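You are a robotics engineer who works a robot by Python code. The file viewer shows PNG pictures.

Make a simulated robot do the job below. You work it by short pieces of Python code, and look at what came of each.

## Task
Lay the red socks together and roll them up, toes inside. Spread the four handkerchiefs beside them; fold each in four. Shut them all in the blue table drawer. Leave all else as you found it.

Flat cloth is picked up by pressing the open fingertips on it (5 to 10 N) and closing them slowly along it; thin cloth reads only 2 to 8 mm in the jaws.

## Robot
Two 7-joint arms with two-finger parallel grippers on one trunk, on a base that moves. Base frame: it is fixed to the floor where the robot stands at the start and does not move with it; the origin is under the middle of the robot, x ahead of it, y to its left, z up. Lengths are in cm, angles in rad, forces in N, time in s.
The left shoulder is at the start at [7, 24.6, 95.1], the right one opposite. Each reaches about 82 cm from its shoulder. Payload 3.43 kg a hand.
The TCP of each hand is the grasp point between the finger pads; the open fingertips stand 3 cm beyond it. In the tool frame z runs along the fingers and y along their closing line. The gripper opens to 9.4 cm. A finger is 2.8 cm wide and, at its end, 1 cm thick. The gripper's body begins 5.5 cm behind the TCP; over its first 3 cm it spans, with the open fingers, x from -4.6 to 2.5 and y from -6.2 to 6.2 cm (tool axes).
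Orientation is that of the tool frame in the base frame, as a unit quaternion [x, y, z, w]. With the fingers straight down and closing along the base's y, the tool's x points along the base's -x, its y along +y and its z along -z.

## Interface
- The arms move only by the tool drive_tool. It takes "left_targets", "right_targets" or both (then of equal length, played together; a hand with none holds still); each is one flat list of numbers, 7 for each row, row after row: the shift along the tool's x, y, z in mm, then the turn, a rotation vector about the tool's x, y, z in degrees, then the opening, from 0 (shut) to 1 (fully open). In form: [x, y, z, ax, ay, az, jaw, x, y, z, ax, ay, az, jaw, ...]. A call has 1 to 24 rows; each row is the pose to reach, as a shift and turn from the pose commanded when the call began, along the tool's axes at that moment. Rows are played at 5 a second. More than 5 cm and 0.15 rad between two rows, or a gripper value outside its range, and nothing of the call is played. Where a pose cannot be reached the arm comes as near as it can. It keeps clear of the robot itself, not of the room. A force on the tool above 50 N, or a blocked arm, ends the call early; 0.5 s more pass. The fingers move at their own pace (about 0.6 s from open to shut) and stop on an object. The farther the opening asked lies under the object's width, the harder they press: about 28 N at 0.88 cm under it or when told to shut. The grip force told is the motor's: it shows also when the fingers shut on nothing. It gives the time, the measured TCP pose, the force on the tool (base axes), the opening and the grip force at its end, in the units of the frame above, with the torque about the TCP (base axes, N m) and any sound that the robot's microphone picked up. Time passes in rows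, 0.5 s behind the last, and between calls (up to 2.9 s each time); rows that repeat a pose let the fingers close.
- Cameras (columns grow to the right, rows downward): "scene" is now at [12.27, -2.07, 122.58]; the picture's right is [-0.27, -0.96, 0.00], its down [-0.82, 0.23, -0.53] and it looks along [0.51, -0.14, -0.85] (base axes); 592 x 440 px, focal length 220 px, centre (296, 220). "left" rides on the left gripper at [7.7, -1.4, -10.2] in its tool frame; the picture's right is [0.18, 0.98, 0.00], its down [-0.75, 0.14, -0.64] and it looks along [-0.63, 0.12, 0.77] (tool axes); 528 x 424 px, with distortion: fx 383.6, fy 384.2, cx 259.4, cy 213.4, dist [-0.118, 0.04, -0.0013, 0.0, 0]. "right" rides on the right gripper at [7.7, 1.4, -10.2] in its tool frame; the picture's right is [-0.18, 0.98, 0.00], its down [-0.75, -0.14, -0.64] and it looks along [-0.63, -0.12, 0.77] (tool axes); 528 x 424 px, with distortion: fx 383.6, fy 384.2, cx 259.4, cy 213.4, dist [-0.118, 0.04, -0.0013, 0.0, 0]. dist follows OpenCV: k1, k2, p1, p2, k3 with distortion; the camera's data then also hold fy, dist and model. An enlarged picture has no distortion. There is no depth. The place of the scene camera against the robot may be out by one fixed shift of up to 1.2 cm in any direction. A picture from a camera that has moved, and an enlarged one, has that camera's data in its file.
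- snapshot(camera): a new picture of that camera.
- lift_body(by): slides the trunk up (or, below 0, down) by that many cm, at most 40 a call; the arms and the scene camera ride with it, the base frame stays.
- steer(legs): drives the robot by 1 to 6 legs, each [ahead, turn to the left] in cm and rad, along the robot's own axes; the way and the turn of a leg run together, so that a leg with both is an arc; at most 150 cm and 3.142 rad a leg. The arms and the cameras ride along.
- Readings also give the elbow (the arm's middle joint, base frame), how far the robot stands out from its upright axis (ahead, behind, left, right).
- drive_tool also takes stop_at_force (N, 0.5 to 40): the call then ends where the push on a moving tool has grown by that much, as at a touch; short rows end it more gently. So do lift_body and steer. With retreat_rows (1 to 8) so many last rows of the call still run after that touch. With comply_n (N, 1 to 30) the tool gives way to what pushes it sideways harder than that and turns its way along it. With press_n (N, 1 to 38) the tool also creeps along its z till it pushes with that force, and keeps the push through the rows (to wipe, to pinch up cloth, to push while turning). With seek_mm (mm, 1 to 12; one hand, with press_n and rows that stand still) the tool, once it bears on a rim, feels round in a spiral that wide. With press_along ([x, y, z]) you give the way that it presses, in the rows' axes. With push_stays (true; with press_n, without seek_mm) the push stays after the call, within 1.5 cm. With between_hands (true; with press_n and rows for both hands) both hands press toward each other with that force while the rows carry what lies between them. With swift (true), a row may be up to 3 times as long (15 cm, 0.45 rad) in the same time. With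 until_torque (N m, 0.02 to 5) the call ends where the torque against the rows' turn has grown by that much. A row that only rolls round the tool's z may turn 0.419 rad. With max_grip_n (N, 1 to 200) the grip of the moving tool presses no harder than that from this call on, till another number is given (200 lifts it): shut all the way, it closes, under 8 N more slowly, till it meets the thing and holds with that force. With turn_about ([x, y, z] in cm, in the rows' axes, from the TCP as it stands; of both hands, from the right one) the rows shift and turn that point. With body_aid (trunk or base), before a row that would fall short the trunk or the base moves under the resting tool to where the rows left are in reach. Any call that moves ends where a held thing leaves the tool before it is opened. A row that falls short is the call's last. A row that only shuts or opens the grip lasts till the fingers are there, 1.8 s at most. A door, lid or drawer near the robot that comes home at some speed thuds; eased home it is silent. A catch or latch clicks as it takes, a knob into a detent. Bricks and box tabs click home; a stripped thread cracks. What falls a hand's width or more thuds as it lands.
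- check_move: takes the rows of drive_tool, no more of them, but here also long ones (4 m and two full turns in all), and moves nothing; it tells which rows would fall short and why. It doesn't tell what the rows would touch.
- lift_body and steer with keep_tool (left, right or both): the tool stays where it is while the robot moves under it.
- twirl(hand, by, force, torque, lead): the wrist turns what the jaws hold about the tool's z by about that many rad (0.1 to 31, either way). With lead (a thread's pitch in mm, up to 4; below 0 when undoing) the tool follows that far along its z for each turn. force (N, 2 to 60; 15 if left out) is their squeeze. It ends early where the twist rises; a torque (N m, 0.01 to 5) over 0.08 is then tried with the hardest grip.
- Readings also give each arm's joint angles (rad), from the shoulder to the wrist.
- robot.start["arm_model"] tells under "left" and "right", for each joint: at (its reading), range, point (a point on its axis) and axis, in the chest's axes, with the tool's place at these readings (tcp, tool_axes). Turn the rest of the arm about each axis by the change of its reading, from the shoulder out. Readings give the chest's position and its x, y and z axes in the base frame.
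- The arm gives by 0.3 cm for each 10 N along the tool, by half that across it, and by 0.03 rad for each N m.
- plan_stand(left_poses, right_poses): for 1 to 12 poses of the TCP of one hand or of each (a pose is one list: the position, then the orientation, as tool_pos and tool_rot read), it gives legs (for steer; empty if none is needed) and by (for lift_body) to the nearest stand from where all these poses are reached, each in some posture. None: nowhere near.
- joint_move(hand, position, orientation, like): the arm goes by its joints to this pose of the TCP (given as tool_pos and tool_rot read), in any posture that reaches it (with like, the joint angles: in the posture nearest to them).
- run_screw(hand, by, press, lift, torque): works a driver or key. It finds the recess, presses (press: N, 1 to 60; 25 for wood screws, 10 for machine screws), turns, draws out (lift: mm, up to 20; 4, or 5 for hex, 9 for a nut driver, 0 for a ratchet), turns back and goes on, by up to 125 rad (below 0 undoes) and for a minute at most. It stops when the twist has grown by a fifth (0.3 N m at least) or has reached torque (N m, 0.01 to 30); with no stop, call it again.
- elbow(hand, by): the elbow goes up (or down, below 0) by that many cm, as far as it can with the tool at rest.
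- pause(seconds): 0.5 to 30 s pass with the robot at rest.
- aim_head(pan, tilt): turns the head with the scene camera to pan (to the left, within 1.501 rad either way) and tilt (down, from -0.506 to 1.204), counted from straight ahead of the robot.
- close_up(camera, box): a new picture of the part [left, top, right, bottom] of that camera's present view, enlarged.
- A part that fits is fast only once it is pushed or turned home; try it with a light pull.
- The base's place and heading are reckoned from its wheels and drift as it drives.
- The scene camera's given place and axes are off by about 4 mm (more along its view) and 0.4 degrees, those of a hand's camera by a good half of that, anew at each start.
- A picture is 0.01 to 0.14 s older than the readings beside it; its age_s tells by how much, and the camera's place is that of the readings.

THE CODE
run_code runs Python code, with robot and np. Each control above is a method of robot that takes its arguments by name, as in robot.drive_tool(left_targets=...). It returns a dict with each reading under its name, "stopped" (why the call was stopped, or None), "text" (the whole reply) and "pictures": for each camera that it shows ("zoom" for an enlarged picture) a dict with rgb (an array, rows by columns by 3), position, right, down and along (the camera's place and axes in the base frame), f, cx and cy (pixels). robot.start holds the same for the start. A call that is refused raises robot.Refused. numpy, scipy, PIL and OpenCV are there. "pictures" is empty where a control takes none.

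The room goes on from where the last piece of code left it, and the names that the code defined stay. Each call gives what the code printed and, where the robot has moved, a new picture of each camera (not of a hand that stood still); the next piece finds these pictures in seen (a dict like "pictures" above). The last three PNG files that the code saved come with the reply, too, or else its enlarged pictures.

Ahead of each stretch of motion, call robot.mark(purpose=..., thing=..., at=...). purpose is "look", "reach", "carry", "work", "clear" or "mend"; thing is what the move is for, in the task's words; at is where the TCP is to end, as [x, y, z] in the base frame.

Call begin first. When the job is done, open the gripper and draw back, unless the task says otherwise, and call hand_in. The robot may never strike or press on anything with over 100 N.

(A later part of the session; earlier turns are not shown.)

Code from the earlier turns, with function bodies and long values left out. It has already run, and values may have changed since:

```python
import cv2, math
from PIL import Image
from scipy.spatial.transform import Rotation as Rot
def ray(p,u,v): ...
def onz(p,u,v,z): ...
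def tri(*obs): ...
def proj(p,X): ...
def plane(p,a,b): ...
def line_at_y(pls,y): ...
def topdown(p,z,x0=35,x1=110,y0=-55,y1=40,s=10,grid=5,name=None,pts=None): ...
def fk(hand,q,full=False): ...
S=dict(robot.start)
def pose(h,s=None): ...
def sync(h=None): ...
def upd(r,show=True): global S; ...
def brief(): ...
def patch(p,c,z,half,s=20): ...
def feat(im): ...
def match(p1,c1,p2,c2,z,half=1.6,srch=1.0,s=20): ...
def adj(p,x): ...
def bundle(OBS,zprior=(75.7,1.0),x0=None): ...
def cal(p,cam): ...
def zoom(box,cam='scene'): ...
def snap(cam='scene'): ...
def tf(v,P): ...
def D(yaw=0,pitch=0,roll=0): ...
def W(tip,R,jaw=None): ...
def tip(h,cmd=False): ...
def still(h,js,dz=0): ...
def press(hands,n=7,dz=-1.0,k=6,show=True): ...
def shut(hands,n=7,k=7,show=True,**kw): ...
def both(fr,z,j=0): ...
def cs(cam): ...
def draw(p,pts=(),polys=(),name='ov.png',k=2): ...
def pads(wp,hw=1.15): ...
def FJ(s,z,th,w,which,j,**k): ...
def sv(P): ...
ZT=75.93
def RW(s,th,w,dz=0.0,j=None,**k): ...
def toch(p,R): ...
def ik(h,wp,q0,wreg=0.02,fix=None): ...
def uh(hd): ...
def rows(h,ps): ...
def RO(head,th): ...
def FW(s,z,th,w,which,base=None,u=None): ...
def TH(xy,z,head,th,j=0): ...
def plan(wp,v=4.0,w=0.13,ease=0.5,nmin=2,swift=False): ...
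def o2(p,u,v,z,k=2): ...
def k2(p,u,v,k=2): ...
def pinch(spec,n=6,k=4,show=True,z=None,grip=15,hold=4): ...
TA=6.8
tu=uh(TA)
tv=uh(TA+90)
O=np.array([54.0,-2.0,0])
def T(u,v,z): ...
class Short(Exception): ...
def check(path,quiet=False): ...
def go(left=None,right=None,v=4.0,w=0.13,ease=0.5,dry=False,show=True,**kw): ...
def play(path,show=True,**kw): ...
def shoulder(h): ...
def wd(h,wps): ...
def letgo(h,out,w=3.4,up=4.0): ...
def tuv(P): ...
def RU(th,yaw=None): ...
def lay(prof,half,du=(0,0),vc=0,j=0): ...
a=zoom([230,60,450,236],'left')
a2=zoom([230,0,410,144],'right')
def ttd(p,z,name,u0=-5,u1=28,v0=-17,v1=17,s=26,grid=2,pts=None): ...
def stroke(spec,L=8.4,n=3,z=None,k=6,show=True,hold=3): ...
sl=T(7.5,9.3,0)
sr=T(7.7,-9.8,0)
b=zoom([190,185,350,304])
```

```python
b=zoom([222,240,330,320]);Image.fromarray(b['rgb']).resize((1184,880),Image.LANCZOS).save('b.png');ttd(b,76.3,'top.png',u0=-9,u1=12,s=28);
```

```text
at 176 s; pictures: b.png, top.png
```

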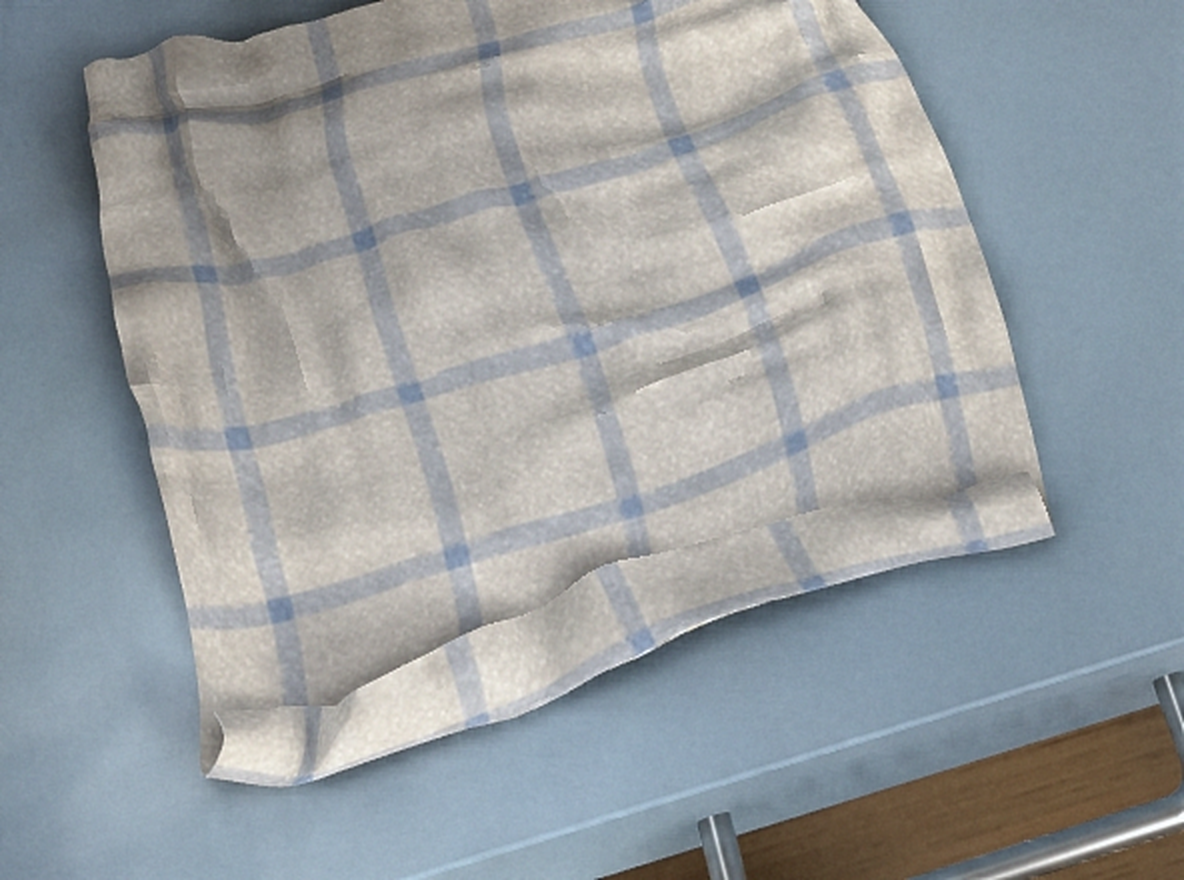

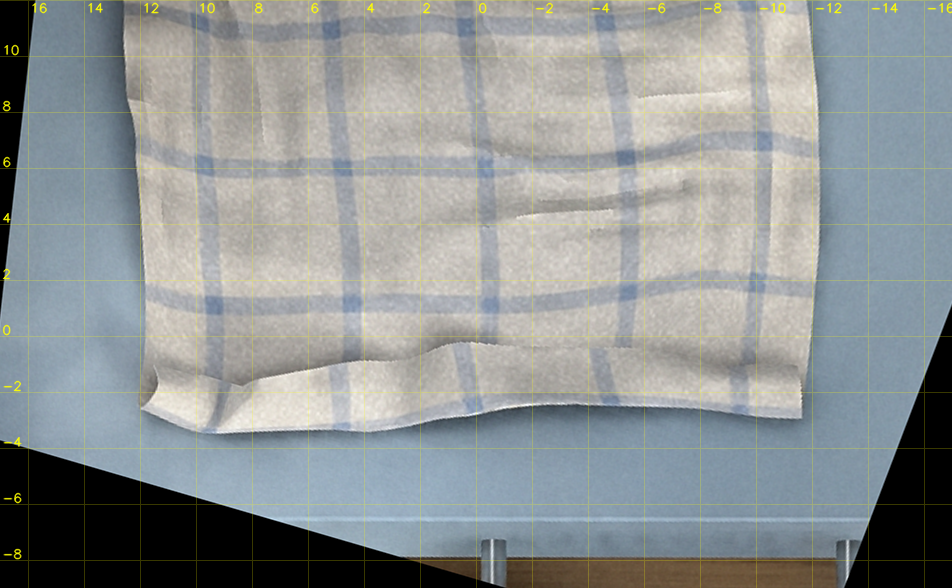

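```python
Bw=b
robot.mark(purpose='reach',thing='white handkerchief, near hem',at=[51,-2,83])
go(left=[W(T(-1.9,10.4,80.8),RU(0),.42)],right=[W(T(-1.7,-10.2,80.8),RU(0),.42)],v=3.5,ease=1)
a=zoom([150,0,400,200],'left');a2=zoom([130,0,380,200],'right')
Image.fromarray(a['rgb']).resize((1056,848),Image.LANCZOS).save('a.png');Image.fromarray(a2['rgb']).resize((1056,848),Image.LANCZOS).save('a2.png')
```

```text
t 178.2 stopped: None
  left pos [50.89  8.1  83.8 ] z [-0. -0. -1.] y [ 0.99  0.12 -0.  ] F [0.4 0.1 0.1] w 3.81 gf 0.1 q [ 1.76  0.53  0.9   2.38 -1.55 -1.24  0.65]
  right pos [ 53.44 -12.3   83.68] z [ 0.  0. -1.] y [0.99 0.12 0.  ] F [0.5 2.  0. ] w 3.81 gf 0.2 q [ 1.87  0.56  0.77  2.42  0.94  1.13 -0.03]
at 178 s; pictures: scene, right, left, a.png, a2.png
```

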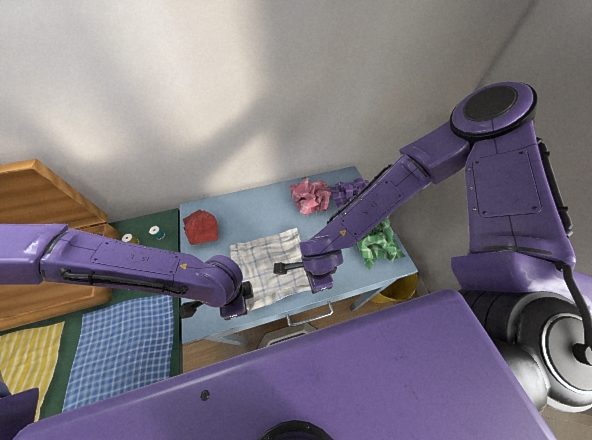

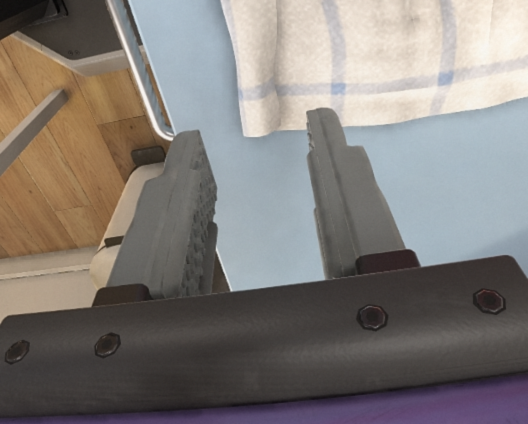

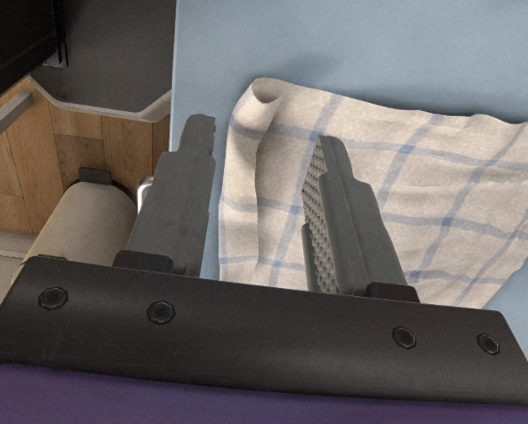

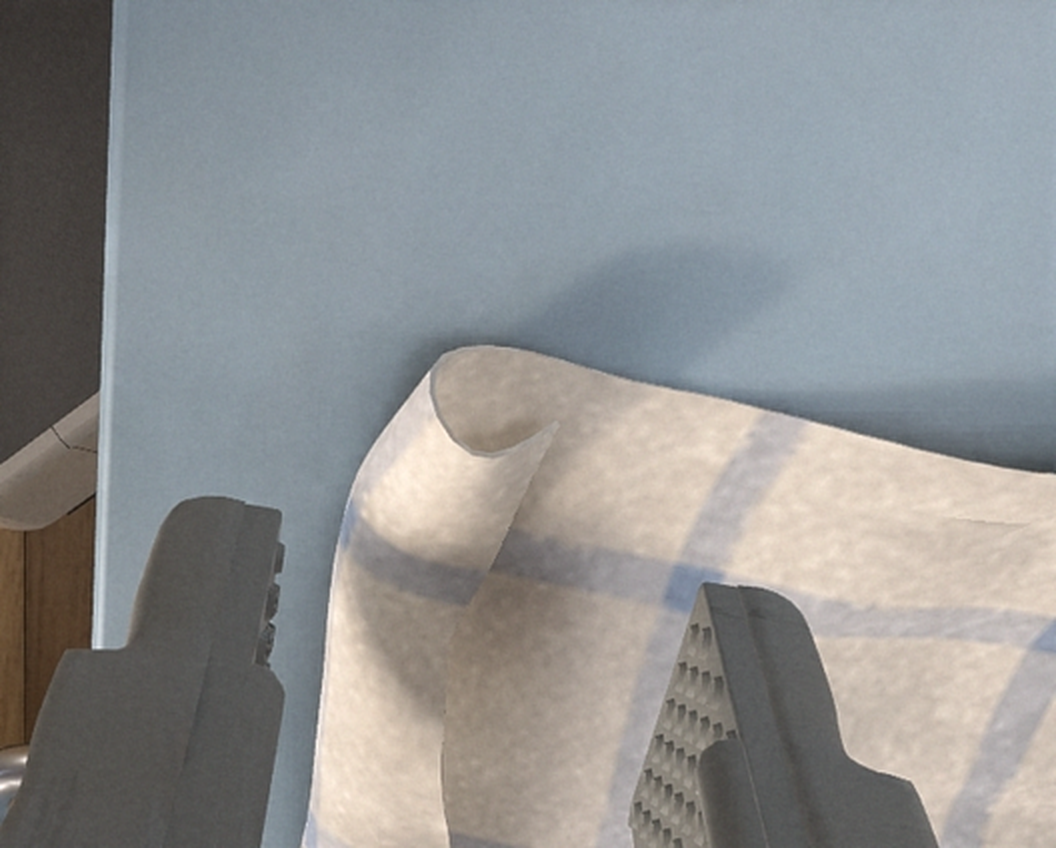

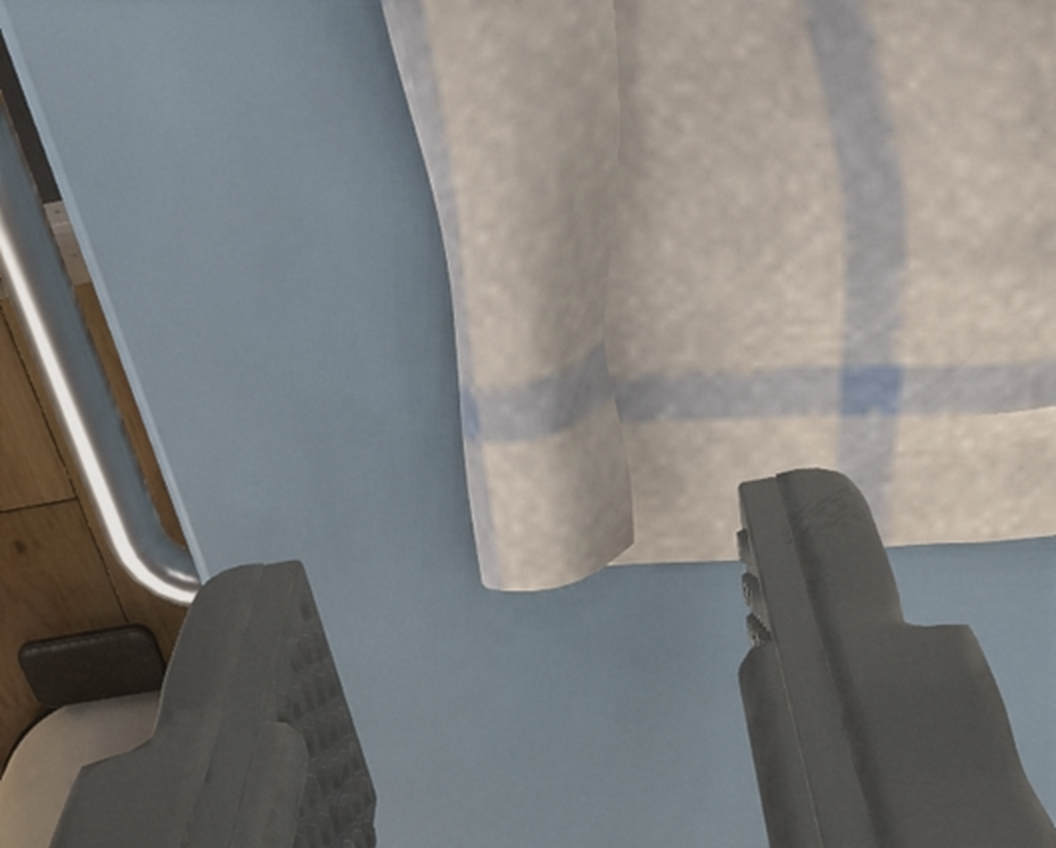

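```python
Lc=snap('left');Rc=snap('right')
print('mid stripe left',tuv(onz(Lc,436,118,76.4)),tuv(onz(Lc,414,148,76.4)),'right',tuv(onz(Rc,445,80,76.4)),tuv(onz(Rc,441,113,76.4)))
print('tri',tuv(tri((Lc,414,148),k2(Bw,237,438))[0]),tuv(tri((Rc,445,80),k2(Bw,902,224))[0]))
```

```text
mid stripe left [ 6.97 11.4  76.4 ] [ 6.58  9.54 76.4 ] right [  7.21 -10.36  76.4 ] [  7.18 -12.09  76.4 ]
tri [ 6.12  9.73 76.84] [  6.87 -10.16  76.87]
at 178 s; pictures: none, as the robot has not moved
```

```python
cl=T(6.45,10.65,0);cr=T(6.95,-10.75,0);j=3.7/9.4
robot.mark(purpose='reach',thing='white handkerchief, middle of its side hems',at=[60.5,-1,79])
go(left=[W(cl+[-0.5,0,79.5],RU(0),j),W(cl+[0,0,76.7],RU(0),j)],right=[W(cr+[-0.5,0,79.5],RU(0),j),W(cr+[0,0,76.7],RU(0),j)],v=[2.5,1.4],show=False)
pinch({'left':(cl,RU(0),3.7,(0,0)),'right':(cr,RU(0),3.7,(0,0))},n=8,k=6,hold=4)
if min(S['left_grip_width'],S['right_grip_width'])>0.04:
    robot.mark(purpose='work',thing='white handkerchief',at=[72,0,91])
    go(**lay([(7.2,79),(11,85),(18,88)],[10.7,10.7,10.7]),v=[1.5,2.2,2.2],ease=1)
    b=zoom([190,175,350,294]);Image.fromarray(b['rgb']).resize((1184,880),Image.LANCZOS).save('b.png')
```

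```text
t 184.3 stopped: None
  left pos [59.16  9.24 79.06] z [ 0.  0. -1.] y [0.99 0.12 0.  ] F [1.  1.  8.7] w 0.22 gf 14.0 q [ 1.66  0.5   0.89  2.05 -1.52 -1.15  0.36]
  right pos [ 62.13 -11.81  79.04] z [ 0. -0. -1.] y [ 0.99  0.12 -0.  ] F [0.8 2.4 9.9] w 0.22 gf 14.9 q [ 1.77  0.53  0.76  2.08  1.08  1.02 -0.28]
t 186.9 stopped: None
  left pos [70.73 10.82 90.6 ] z [-0.01 -0.01 -1.  ] y [ 0.99  0.11 -0.01] F [-0.2  0.4 -0.2] w 0.22 gf 14.3 q [ 1.84  0.52  1.05  1.8  -1.02 -1.36 -0.01]
  right pos [ 73.17 -10.59  90.59] z [-0. -0. -1.] y [ 0.99  0.12 -0.  ] F [-0.4  0.8 -0.9] w 0.22 gf 14.5 q [ 1.97  0.54  0.9   1.84  1.47  1.25 -0.8 ]
at 188 s; pictures: scene, right, left, b.png
```

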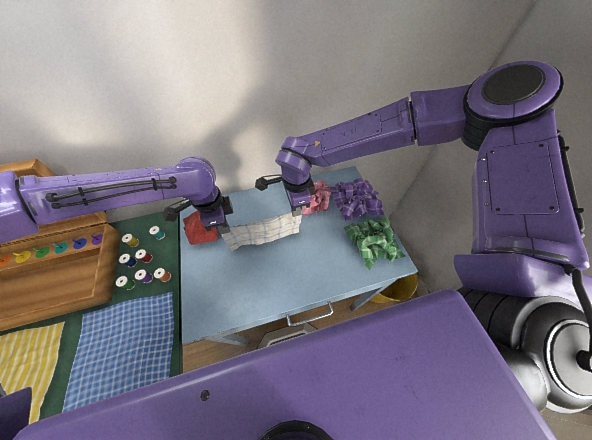

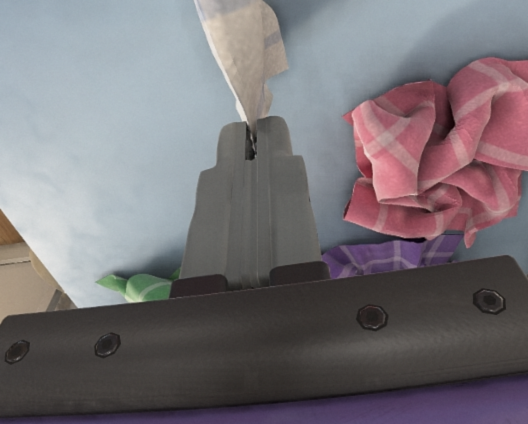

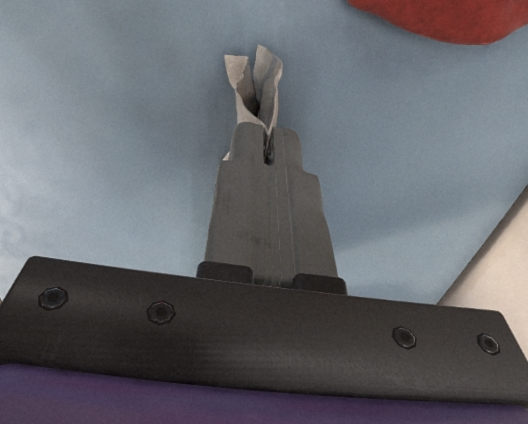

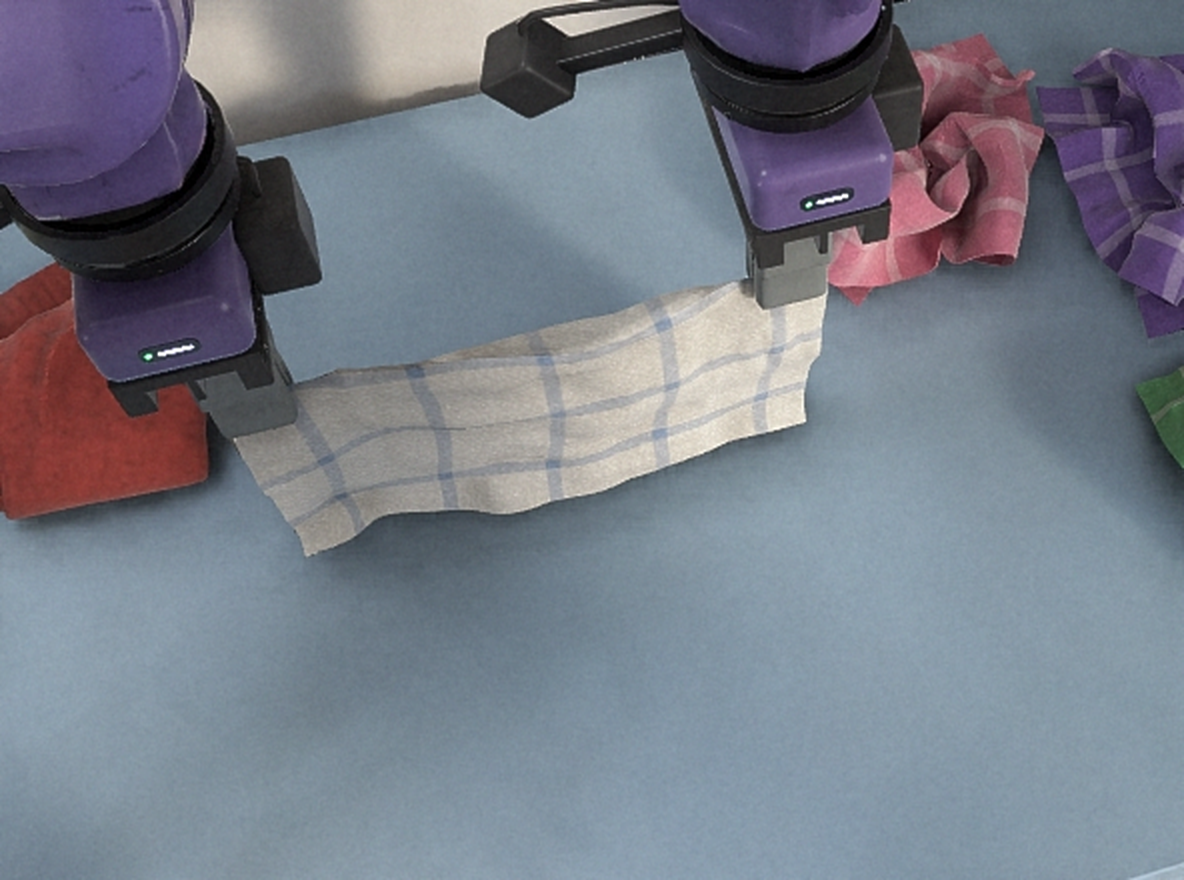

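```python
prof=[(15.8,86.2,-2),(12.3,84.3,-6),(8,80.6,-13),(5,77.9,-20),(3.6,76.75,-24)]
robot.mark(purpose='work',thing='white handkerchief',at=[56.5,-1.5,79.5])
go(**lay(prof,10.7),v=[1.6,1.8,1.8,1.6,1],ease=1)
robot.mark(purpose='clear',thing='white handkerchief',at=[55,-1.5,84])
go(**lay([(3.3,77.1,-22,2.0),(2.2,77.7,-18,3.6),(2.0,81,-8,3.6)],10.7),v=[0.5,0.8,1.8],show=False)
Lc=snap('left');Rc=snap('right');b=zoom([200,215,340,319]);ttd(b,76.5,'top.png',u0=-6,u1=20)
```

```text
t 191.2 stopped: None
  left pos [55.13  8.94 79.26] z [ 0.4   0.04 -0.92] y [0.91 0.1  0.4 ] F [-1.  -1.8 -0.4] w 0.22 gf 14.0 q [ 1.62  0.41  0.77  2.32 -2.11 -1.45  1.09]
  right pos [ 57.61 -12.41  79.19] z [ 0.4   0.05 -0.91] y [0.91 0.11 0.4 ] F [ 0.6  0.8 -1.2] w 0.22 gf 14.2 q [1.74 0.41 0.62 2.38 0.19 1.33 0.38]
at 193 s; pictures: scene, right, left, top.png
```

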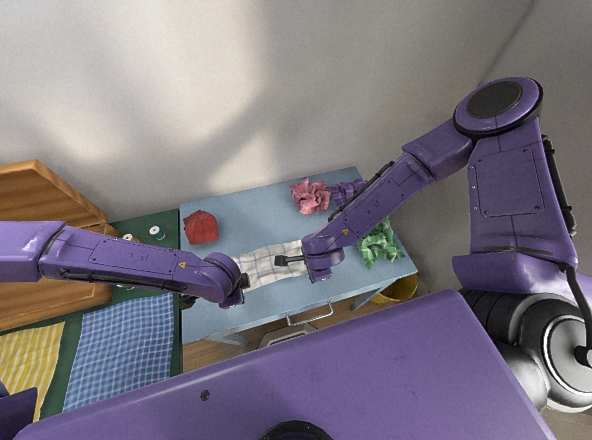

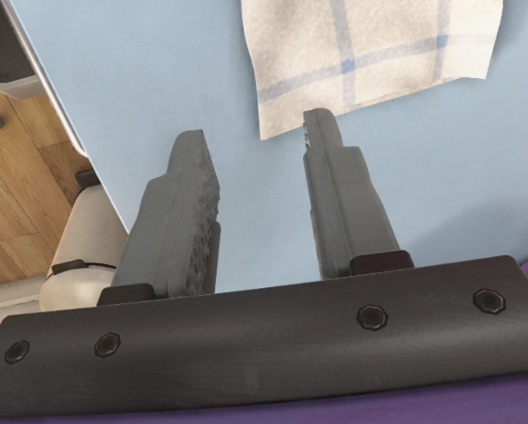

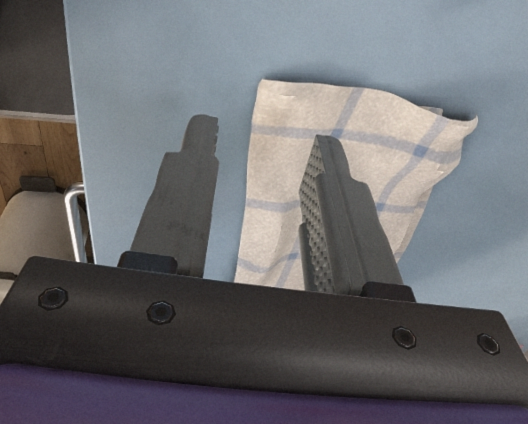

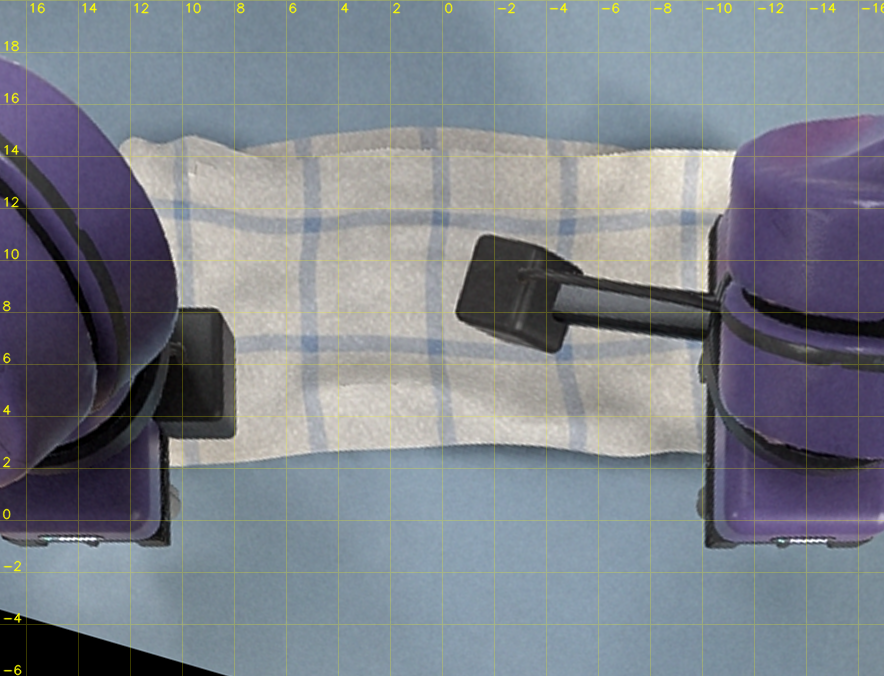

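```python
a=zoom([380,70,500,166],'left');Image.fromarray(a['rgb']).save('a.png')
PH=12
def RN(th=0,ph=None): return D(TA,PH if ph is None else ph,0) if th==0 else Rot.from_rotvec(tu*np.radians(-th))*D(TA,PH if ph is None else ph,0)      # th>0: hand leans to the left
def RFa(th=0,ph=None): return Rot.from_rotvec(tu*np.radians(-th))*D(TA-180,PH if ph is None else ph,0)
j=3.7/9.4
hov=dict(left=[W(T(2.5,8,82.5),D(TA-32,5),j),W(T(3.6,0.1,80),RN(),j)],right=[W(T(11,-8,82.5),D(TA-150,5),j),W(T(13.4,0.1,80),RFa(),j)])
def lay2(prof,un,uf,j=0):
    return dict(left=[W(T(un,q[0],q[1]),RN(q[2] if len(q)>2 else 0),q[3]/9.4 if len(q)>3 else j) for q in prof],right=[W(T(uf,q[0],q[1]),RFa(q[2] if len(q)>2 else 0),q[3]/9.4 if len(q)>3 else j) for q in prof])
rest=lay2([(0.1,76.2),(-3,88),(3,82,10),(10.5,77,22)],4.0,13.0)
print(RN(20).apply([0,0,1]),RFa(20).apply([0,0,1]))
c=go(left=hov['left']+rest['left'],right=hov['right']+rest['right'],dry=True)
```

```text
[ 0.25 -0.31 -0.92] [-0.17 -0.36 -0.92]
27 rows: right hand would fall short: row 24 (row 24: the arm would meet the robot's body; short by 1.1 cm and 0.017 rad; the last pose is in reach with the trunk moved by -10.0 cm; with body_aid the robot looks for a place from which the rows are in reach)
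at 193 s; pictures: scene, a.png
```

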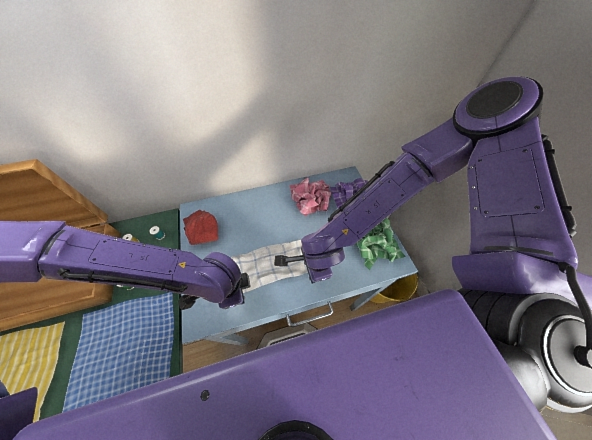

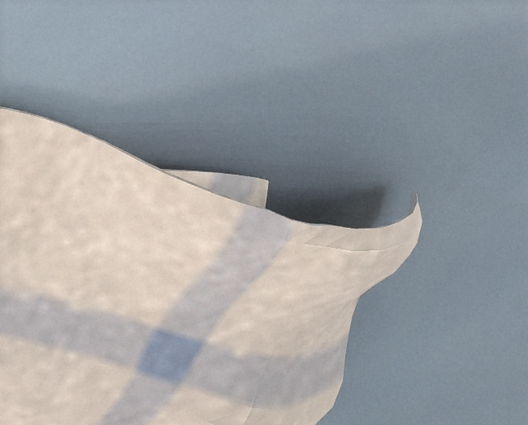

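```python
rest=lay2([(0.1,76.2),(-5.5,88),(1,82,8),(8,77,18)],4.0,13.0)
c=go(left=hov['left']+rest['left'],right=hov['right']+rest['right'],dry=True)
if c['ok']:
    robot.mark(purpose='reach',thing='white handkerchief, middle of its long sides',at=[62.5,-1,83])
    go(**hov,v=3,w=0.14)
    Lc=snap('left');Rc=snap('right')
    draw(Lc,polys=pads(W(T(4.0,0.1,76.3),RN(),j)),name='a.png');draw(Rc,polys=pads(W(T(13.0,0.1,76.3),RFa(),j)),name='a2.png')
```

```text
27 rows: every row is in reach
t 196.1 stopped: None
  left pos [56.98 -1.53 82.7 ] z [ 0.2   0.02 -0.98] y [-0.12  0.99 -0.  ] F [-0.9 -0.4 -0.6] w 3.63 gf 0.1 q [ 1.68  0.14  1.01  2.07 -1.58 -1.32  2.43]
  right pos [67.87 -0.29 82.6 ] z [-0.21 -0.02 -0.98] y [ 0.12 -0.99 -0.  ] F [ 0.   0.5 -0.5] w 3.59 gf 0.1 q [1.56 0.27 1.13 1.55 1.39 1.41 0.79]
at 196 s; pictures: scene, right, left, a.png, a2.png
```

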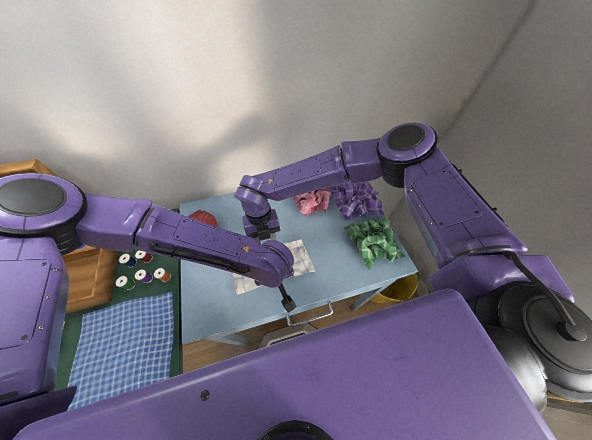

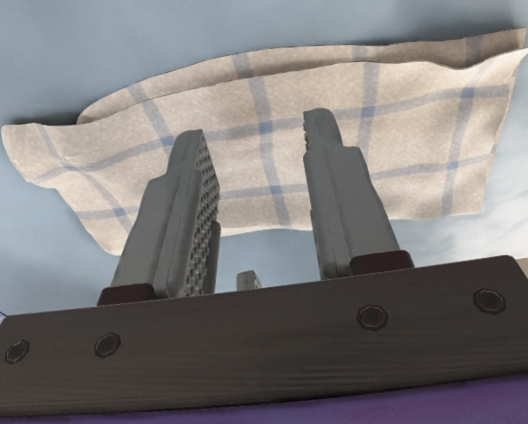

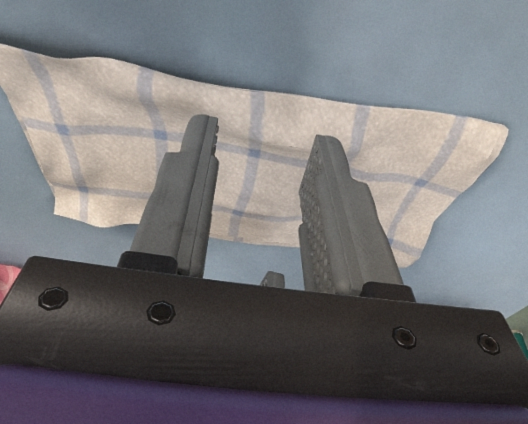

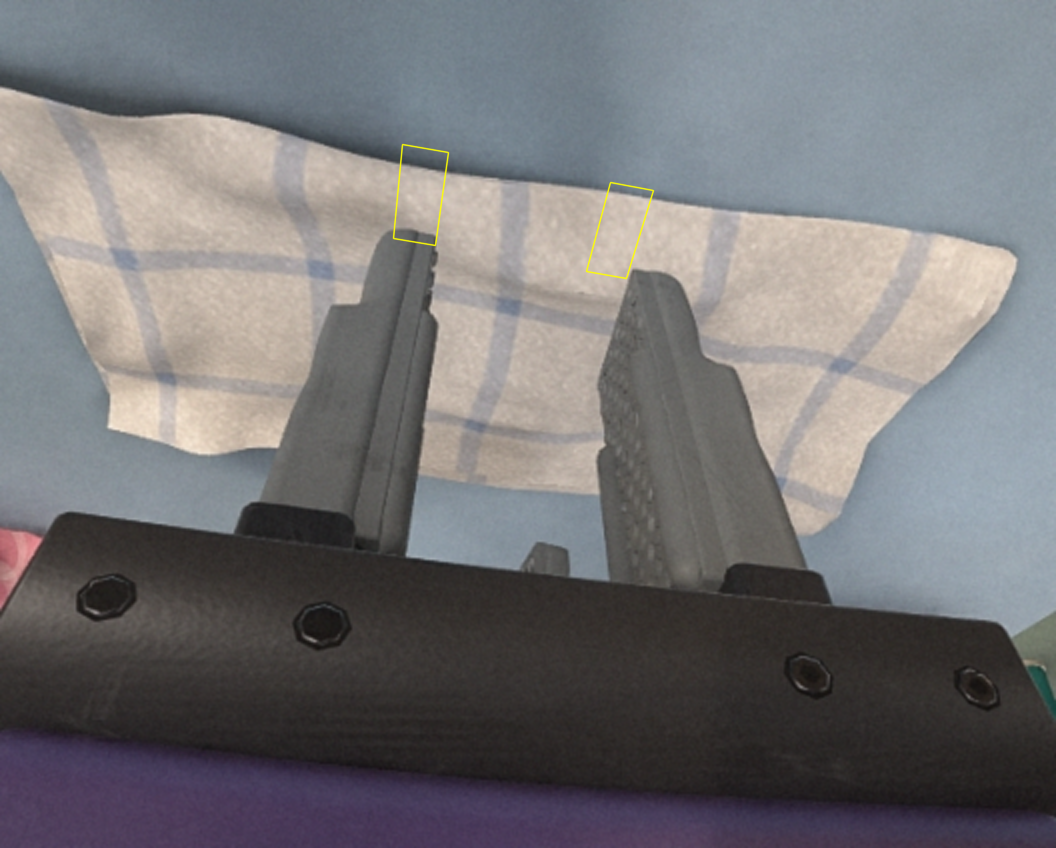

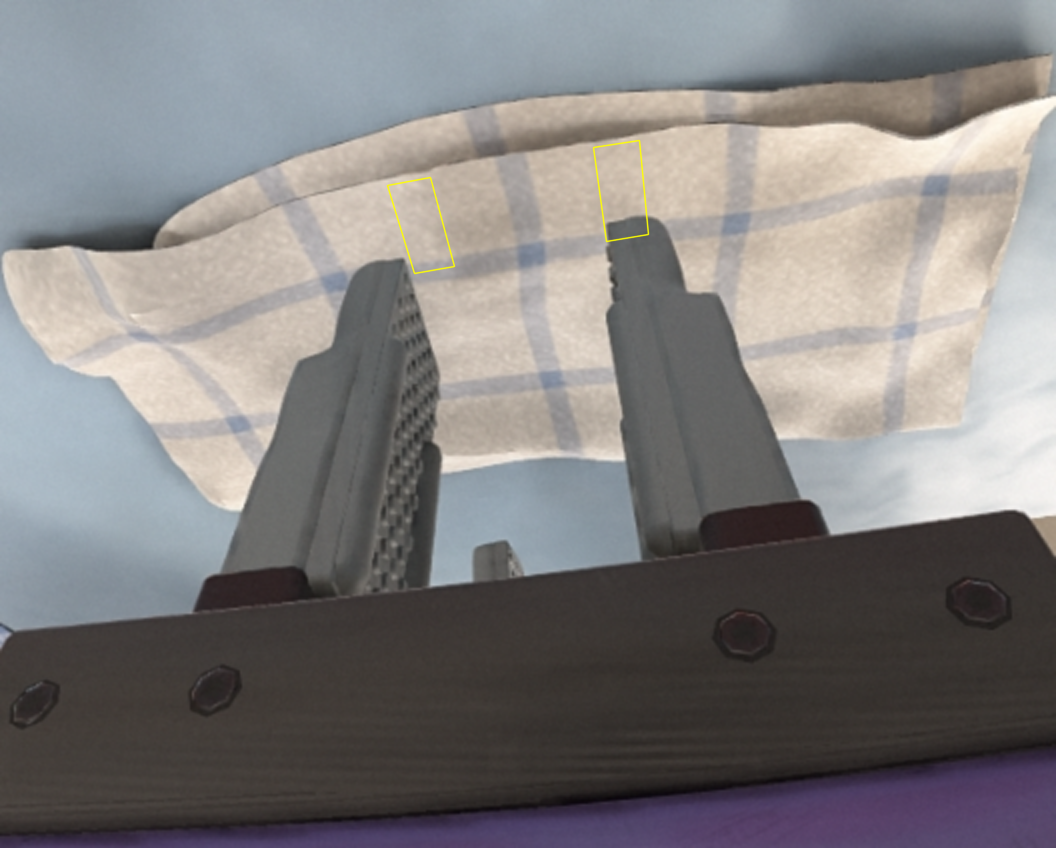

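```python
un,uf=4.35,12.9
cl=T(un,0.05,0);cr=T(uf,0.2,0)
go(left=[W(cl+[0,0,77.0],RN(),j)],right=[W(cr+[0,0,77.0],RFa(),j)],v=1.3,show=False)
pinch({'left':(cl,RN(),3.7,(0,0)),'right':(cr,RFa(),3.7,(0,0))},n=8,k=6,hold=4,z=ZT+0.6)
if min(S['left_grip_width'],S['right_grip_width'])>0.04:
    robot.mark(purpose='work',thing='white handkerchief',at=[63,-6.5,91])
    go(**lay2([(0,79),(-1.8,85),(-5.5,88.3)],un,uf),v=[1.5,2.2,2.2],ease=1)
    b=zoom([200,200,340,304]);Image.fromarray(b['rgb']).resize((1184,880),Image.LANCZOS).save('b.png')
```

```text
t 201.7 stopped: None
  left pos [57.67 -1.51 79.26] z [ 0.2   0.02 -0.98] y [-0.12  0.99 -0.  ] F [ 1.  -1.8  9.8] w 0.3 gf 14.6 q [ 1.62  0.11  0.95  1.99 -1.68 -1.26  2.4 ]
  right pos [67.31 -0.2  79.28] z [-0.21 -0.02 -0.98] y [ 0.12 -0.99 -0.  ] F [-0.2  0.5  8. ] w 0.22 gf 14.3 q [1.5  0.24 1.1  1.5  1.36 1.36 0.81]
t 203.9 stopped: None
  left pos [58.48 -6.95 90.87] z [ 0.2   0.03 -0.98] y [-0.12  0.99  0.  ] F [-0.6 -0.3 -0.9] w 0.3 gf 14.9 q [ 1.85  0.02  1.18  1.98 -1.26 -1.41  2.37]
  right pos [68.18 -5.98 90.9 ] z [-0.21 -0.02 -0.98] y [ 0.12 -0.99 -0.  ] F [-0.3  1.1 -0.3] w 0.22 gf 14.4 q [1.76 0.49 1.15 1.78 1.44 1.53 0.72]
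at 204 s; pictures: scene, right, left, b.png
```

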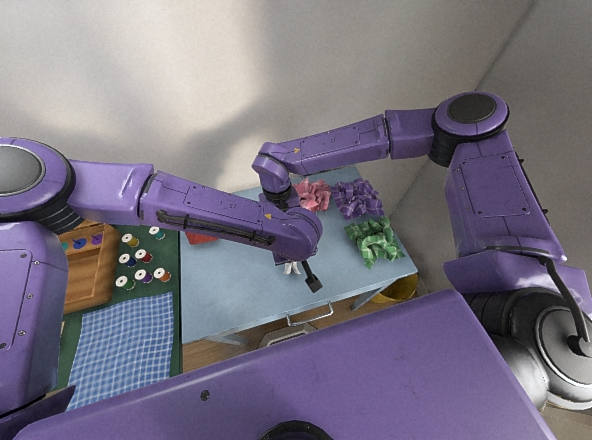

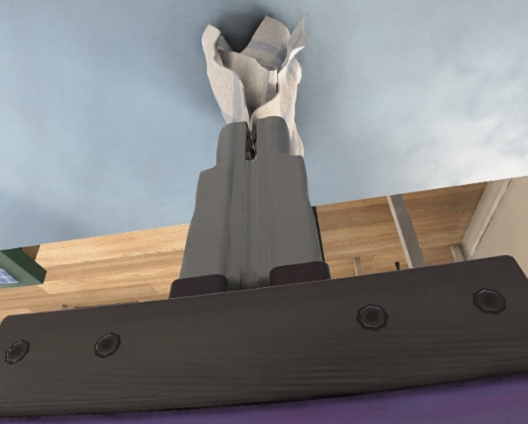

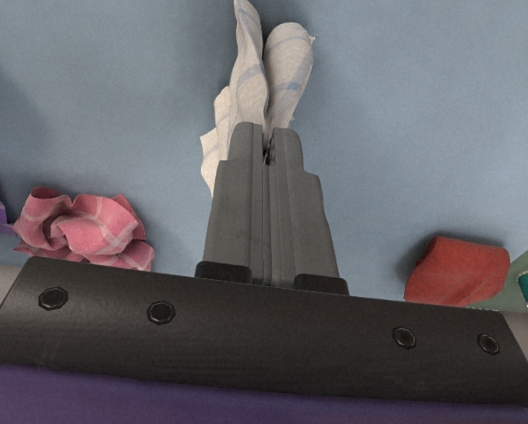

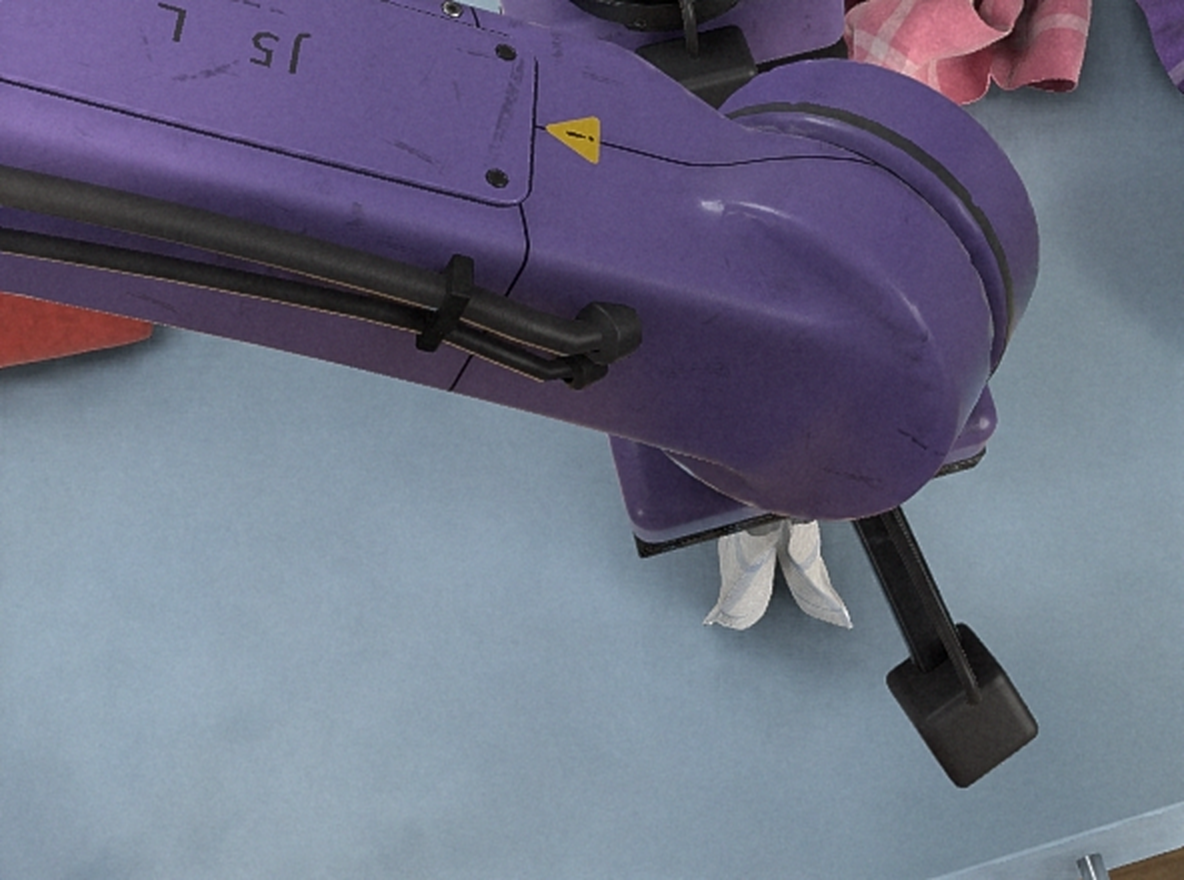

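```python
a2=zoom([175,0,345,136],'right');a=zoom([175,0,345,136],'left')
Image.fromarray(a['rgb']).resize((1056,848),Image.LANCZOS).save('a.png');Image.fromarray(a2['rgb']).resize((1056,848),Image.LANCZOS).save('a2.png')
```

```text
at 204 s; pictures: a.png, a2.png
```

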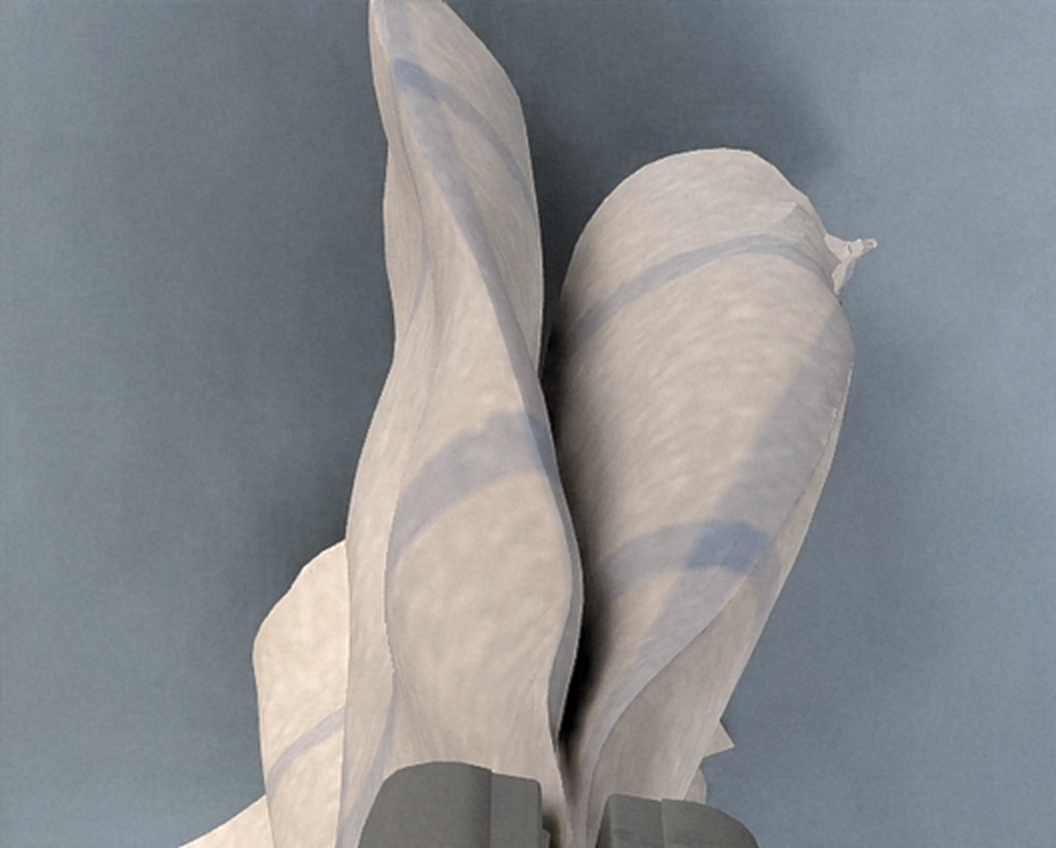

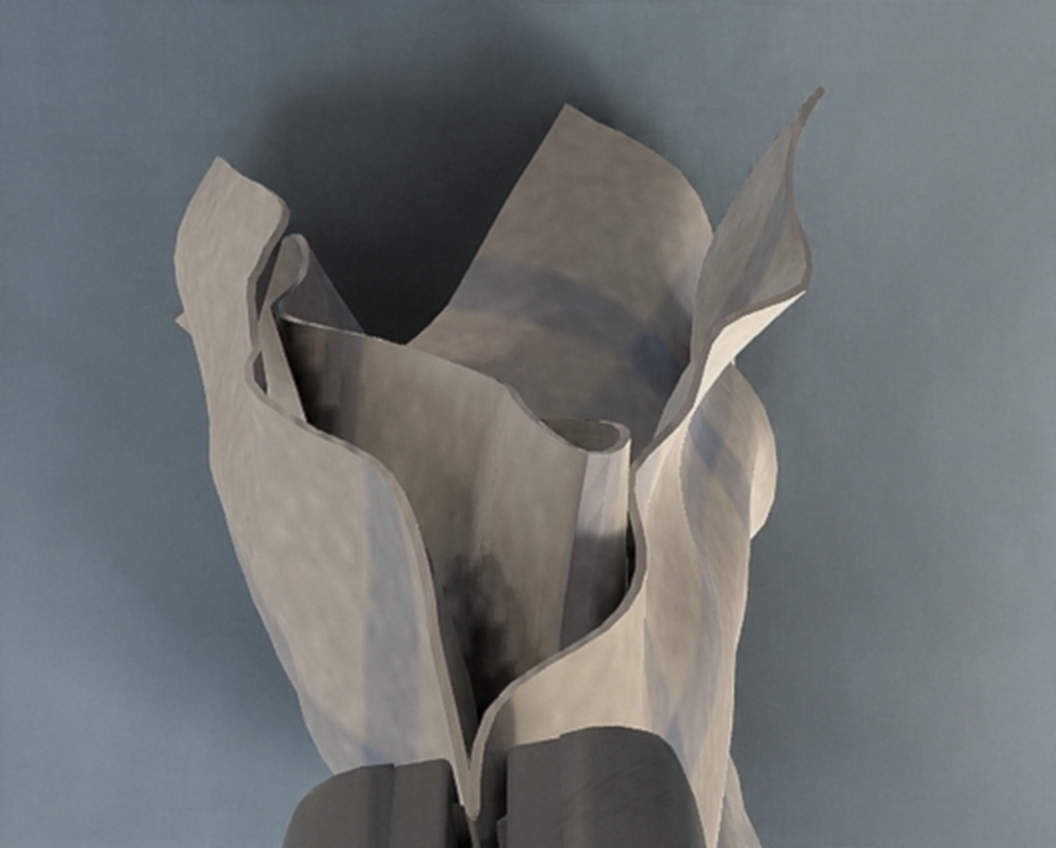

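```python
robot.mark(purpose='mend',thing='white handkerchief',at=[63,-1,80])
go(**lay2([(-1.0,88),(0,85),(0,77.3)],un+1,uf+1),v=[2,1.6,1.2],ease=1,show=False)
go(**lay2([(0,77.0,0,1.8),(0,77.0,0,4.5),(0,81.5,0,4.5)],un+1,uf+1),v=[0.15,0.05,2],show=False)
go(left=[W(T(4,9,84),D(TA-32,5),j),W(T(4,12,85),RU(0),j)],right=[W(T(12,-9,84),D(TA-150,5),j),W(T(5,-12,85),RU(0),j)],v=3,w=0.14)
b=zoom([215,210,335,299]);Image.fromarray(b['rgb']).resize((1184,880),Image.LANCZOS).save('b.png');ttd(b,76.5,'top.png',u0=-6,u1=20);
```

```text
t 217.5 stopped: None
  left pos [56.68 10.49 87.63] z [-0.01 -0.   -1.  ] y [ 0.99  0.12 -0.01] F [0.7 0.2 0.2] w 3.89 gf 0.1 q [ 1.81  0.68  1.    2.29 -1.33 -1.33  0.4 ]
  right pos [ 60.49 -13.38  87.68] z [-0.    0.01 -1.  ] y [ 0.99  0.12 -0.  ] F [ 0.6  1.4 -0.4] w 3.81 gf 0.1 q [ 1.96  0.72  0.84  2.31  1.15  1.21 -0.41]
at 217 s; pictures: scene, right, left, b.png, top.png
```

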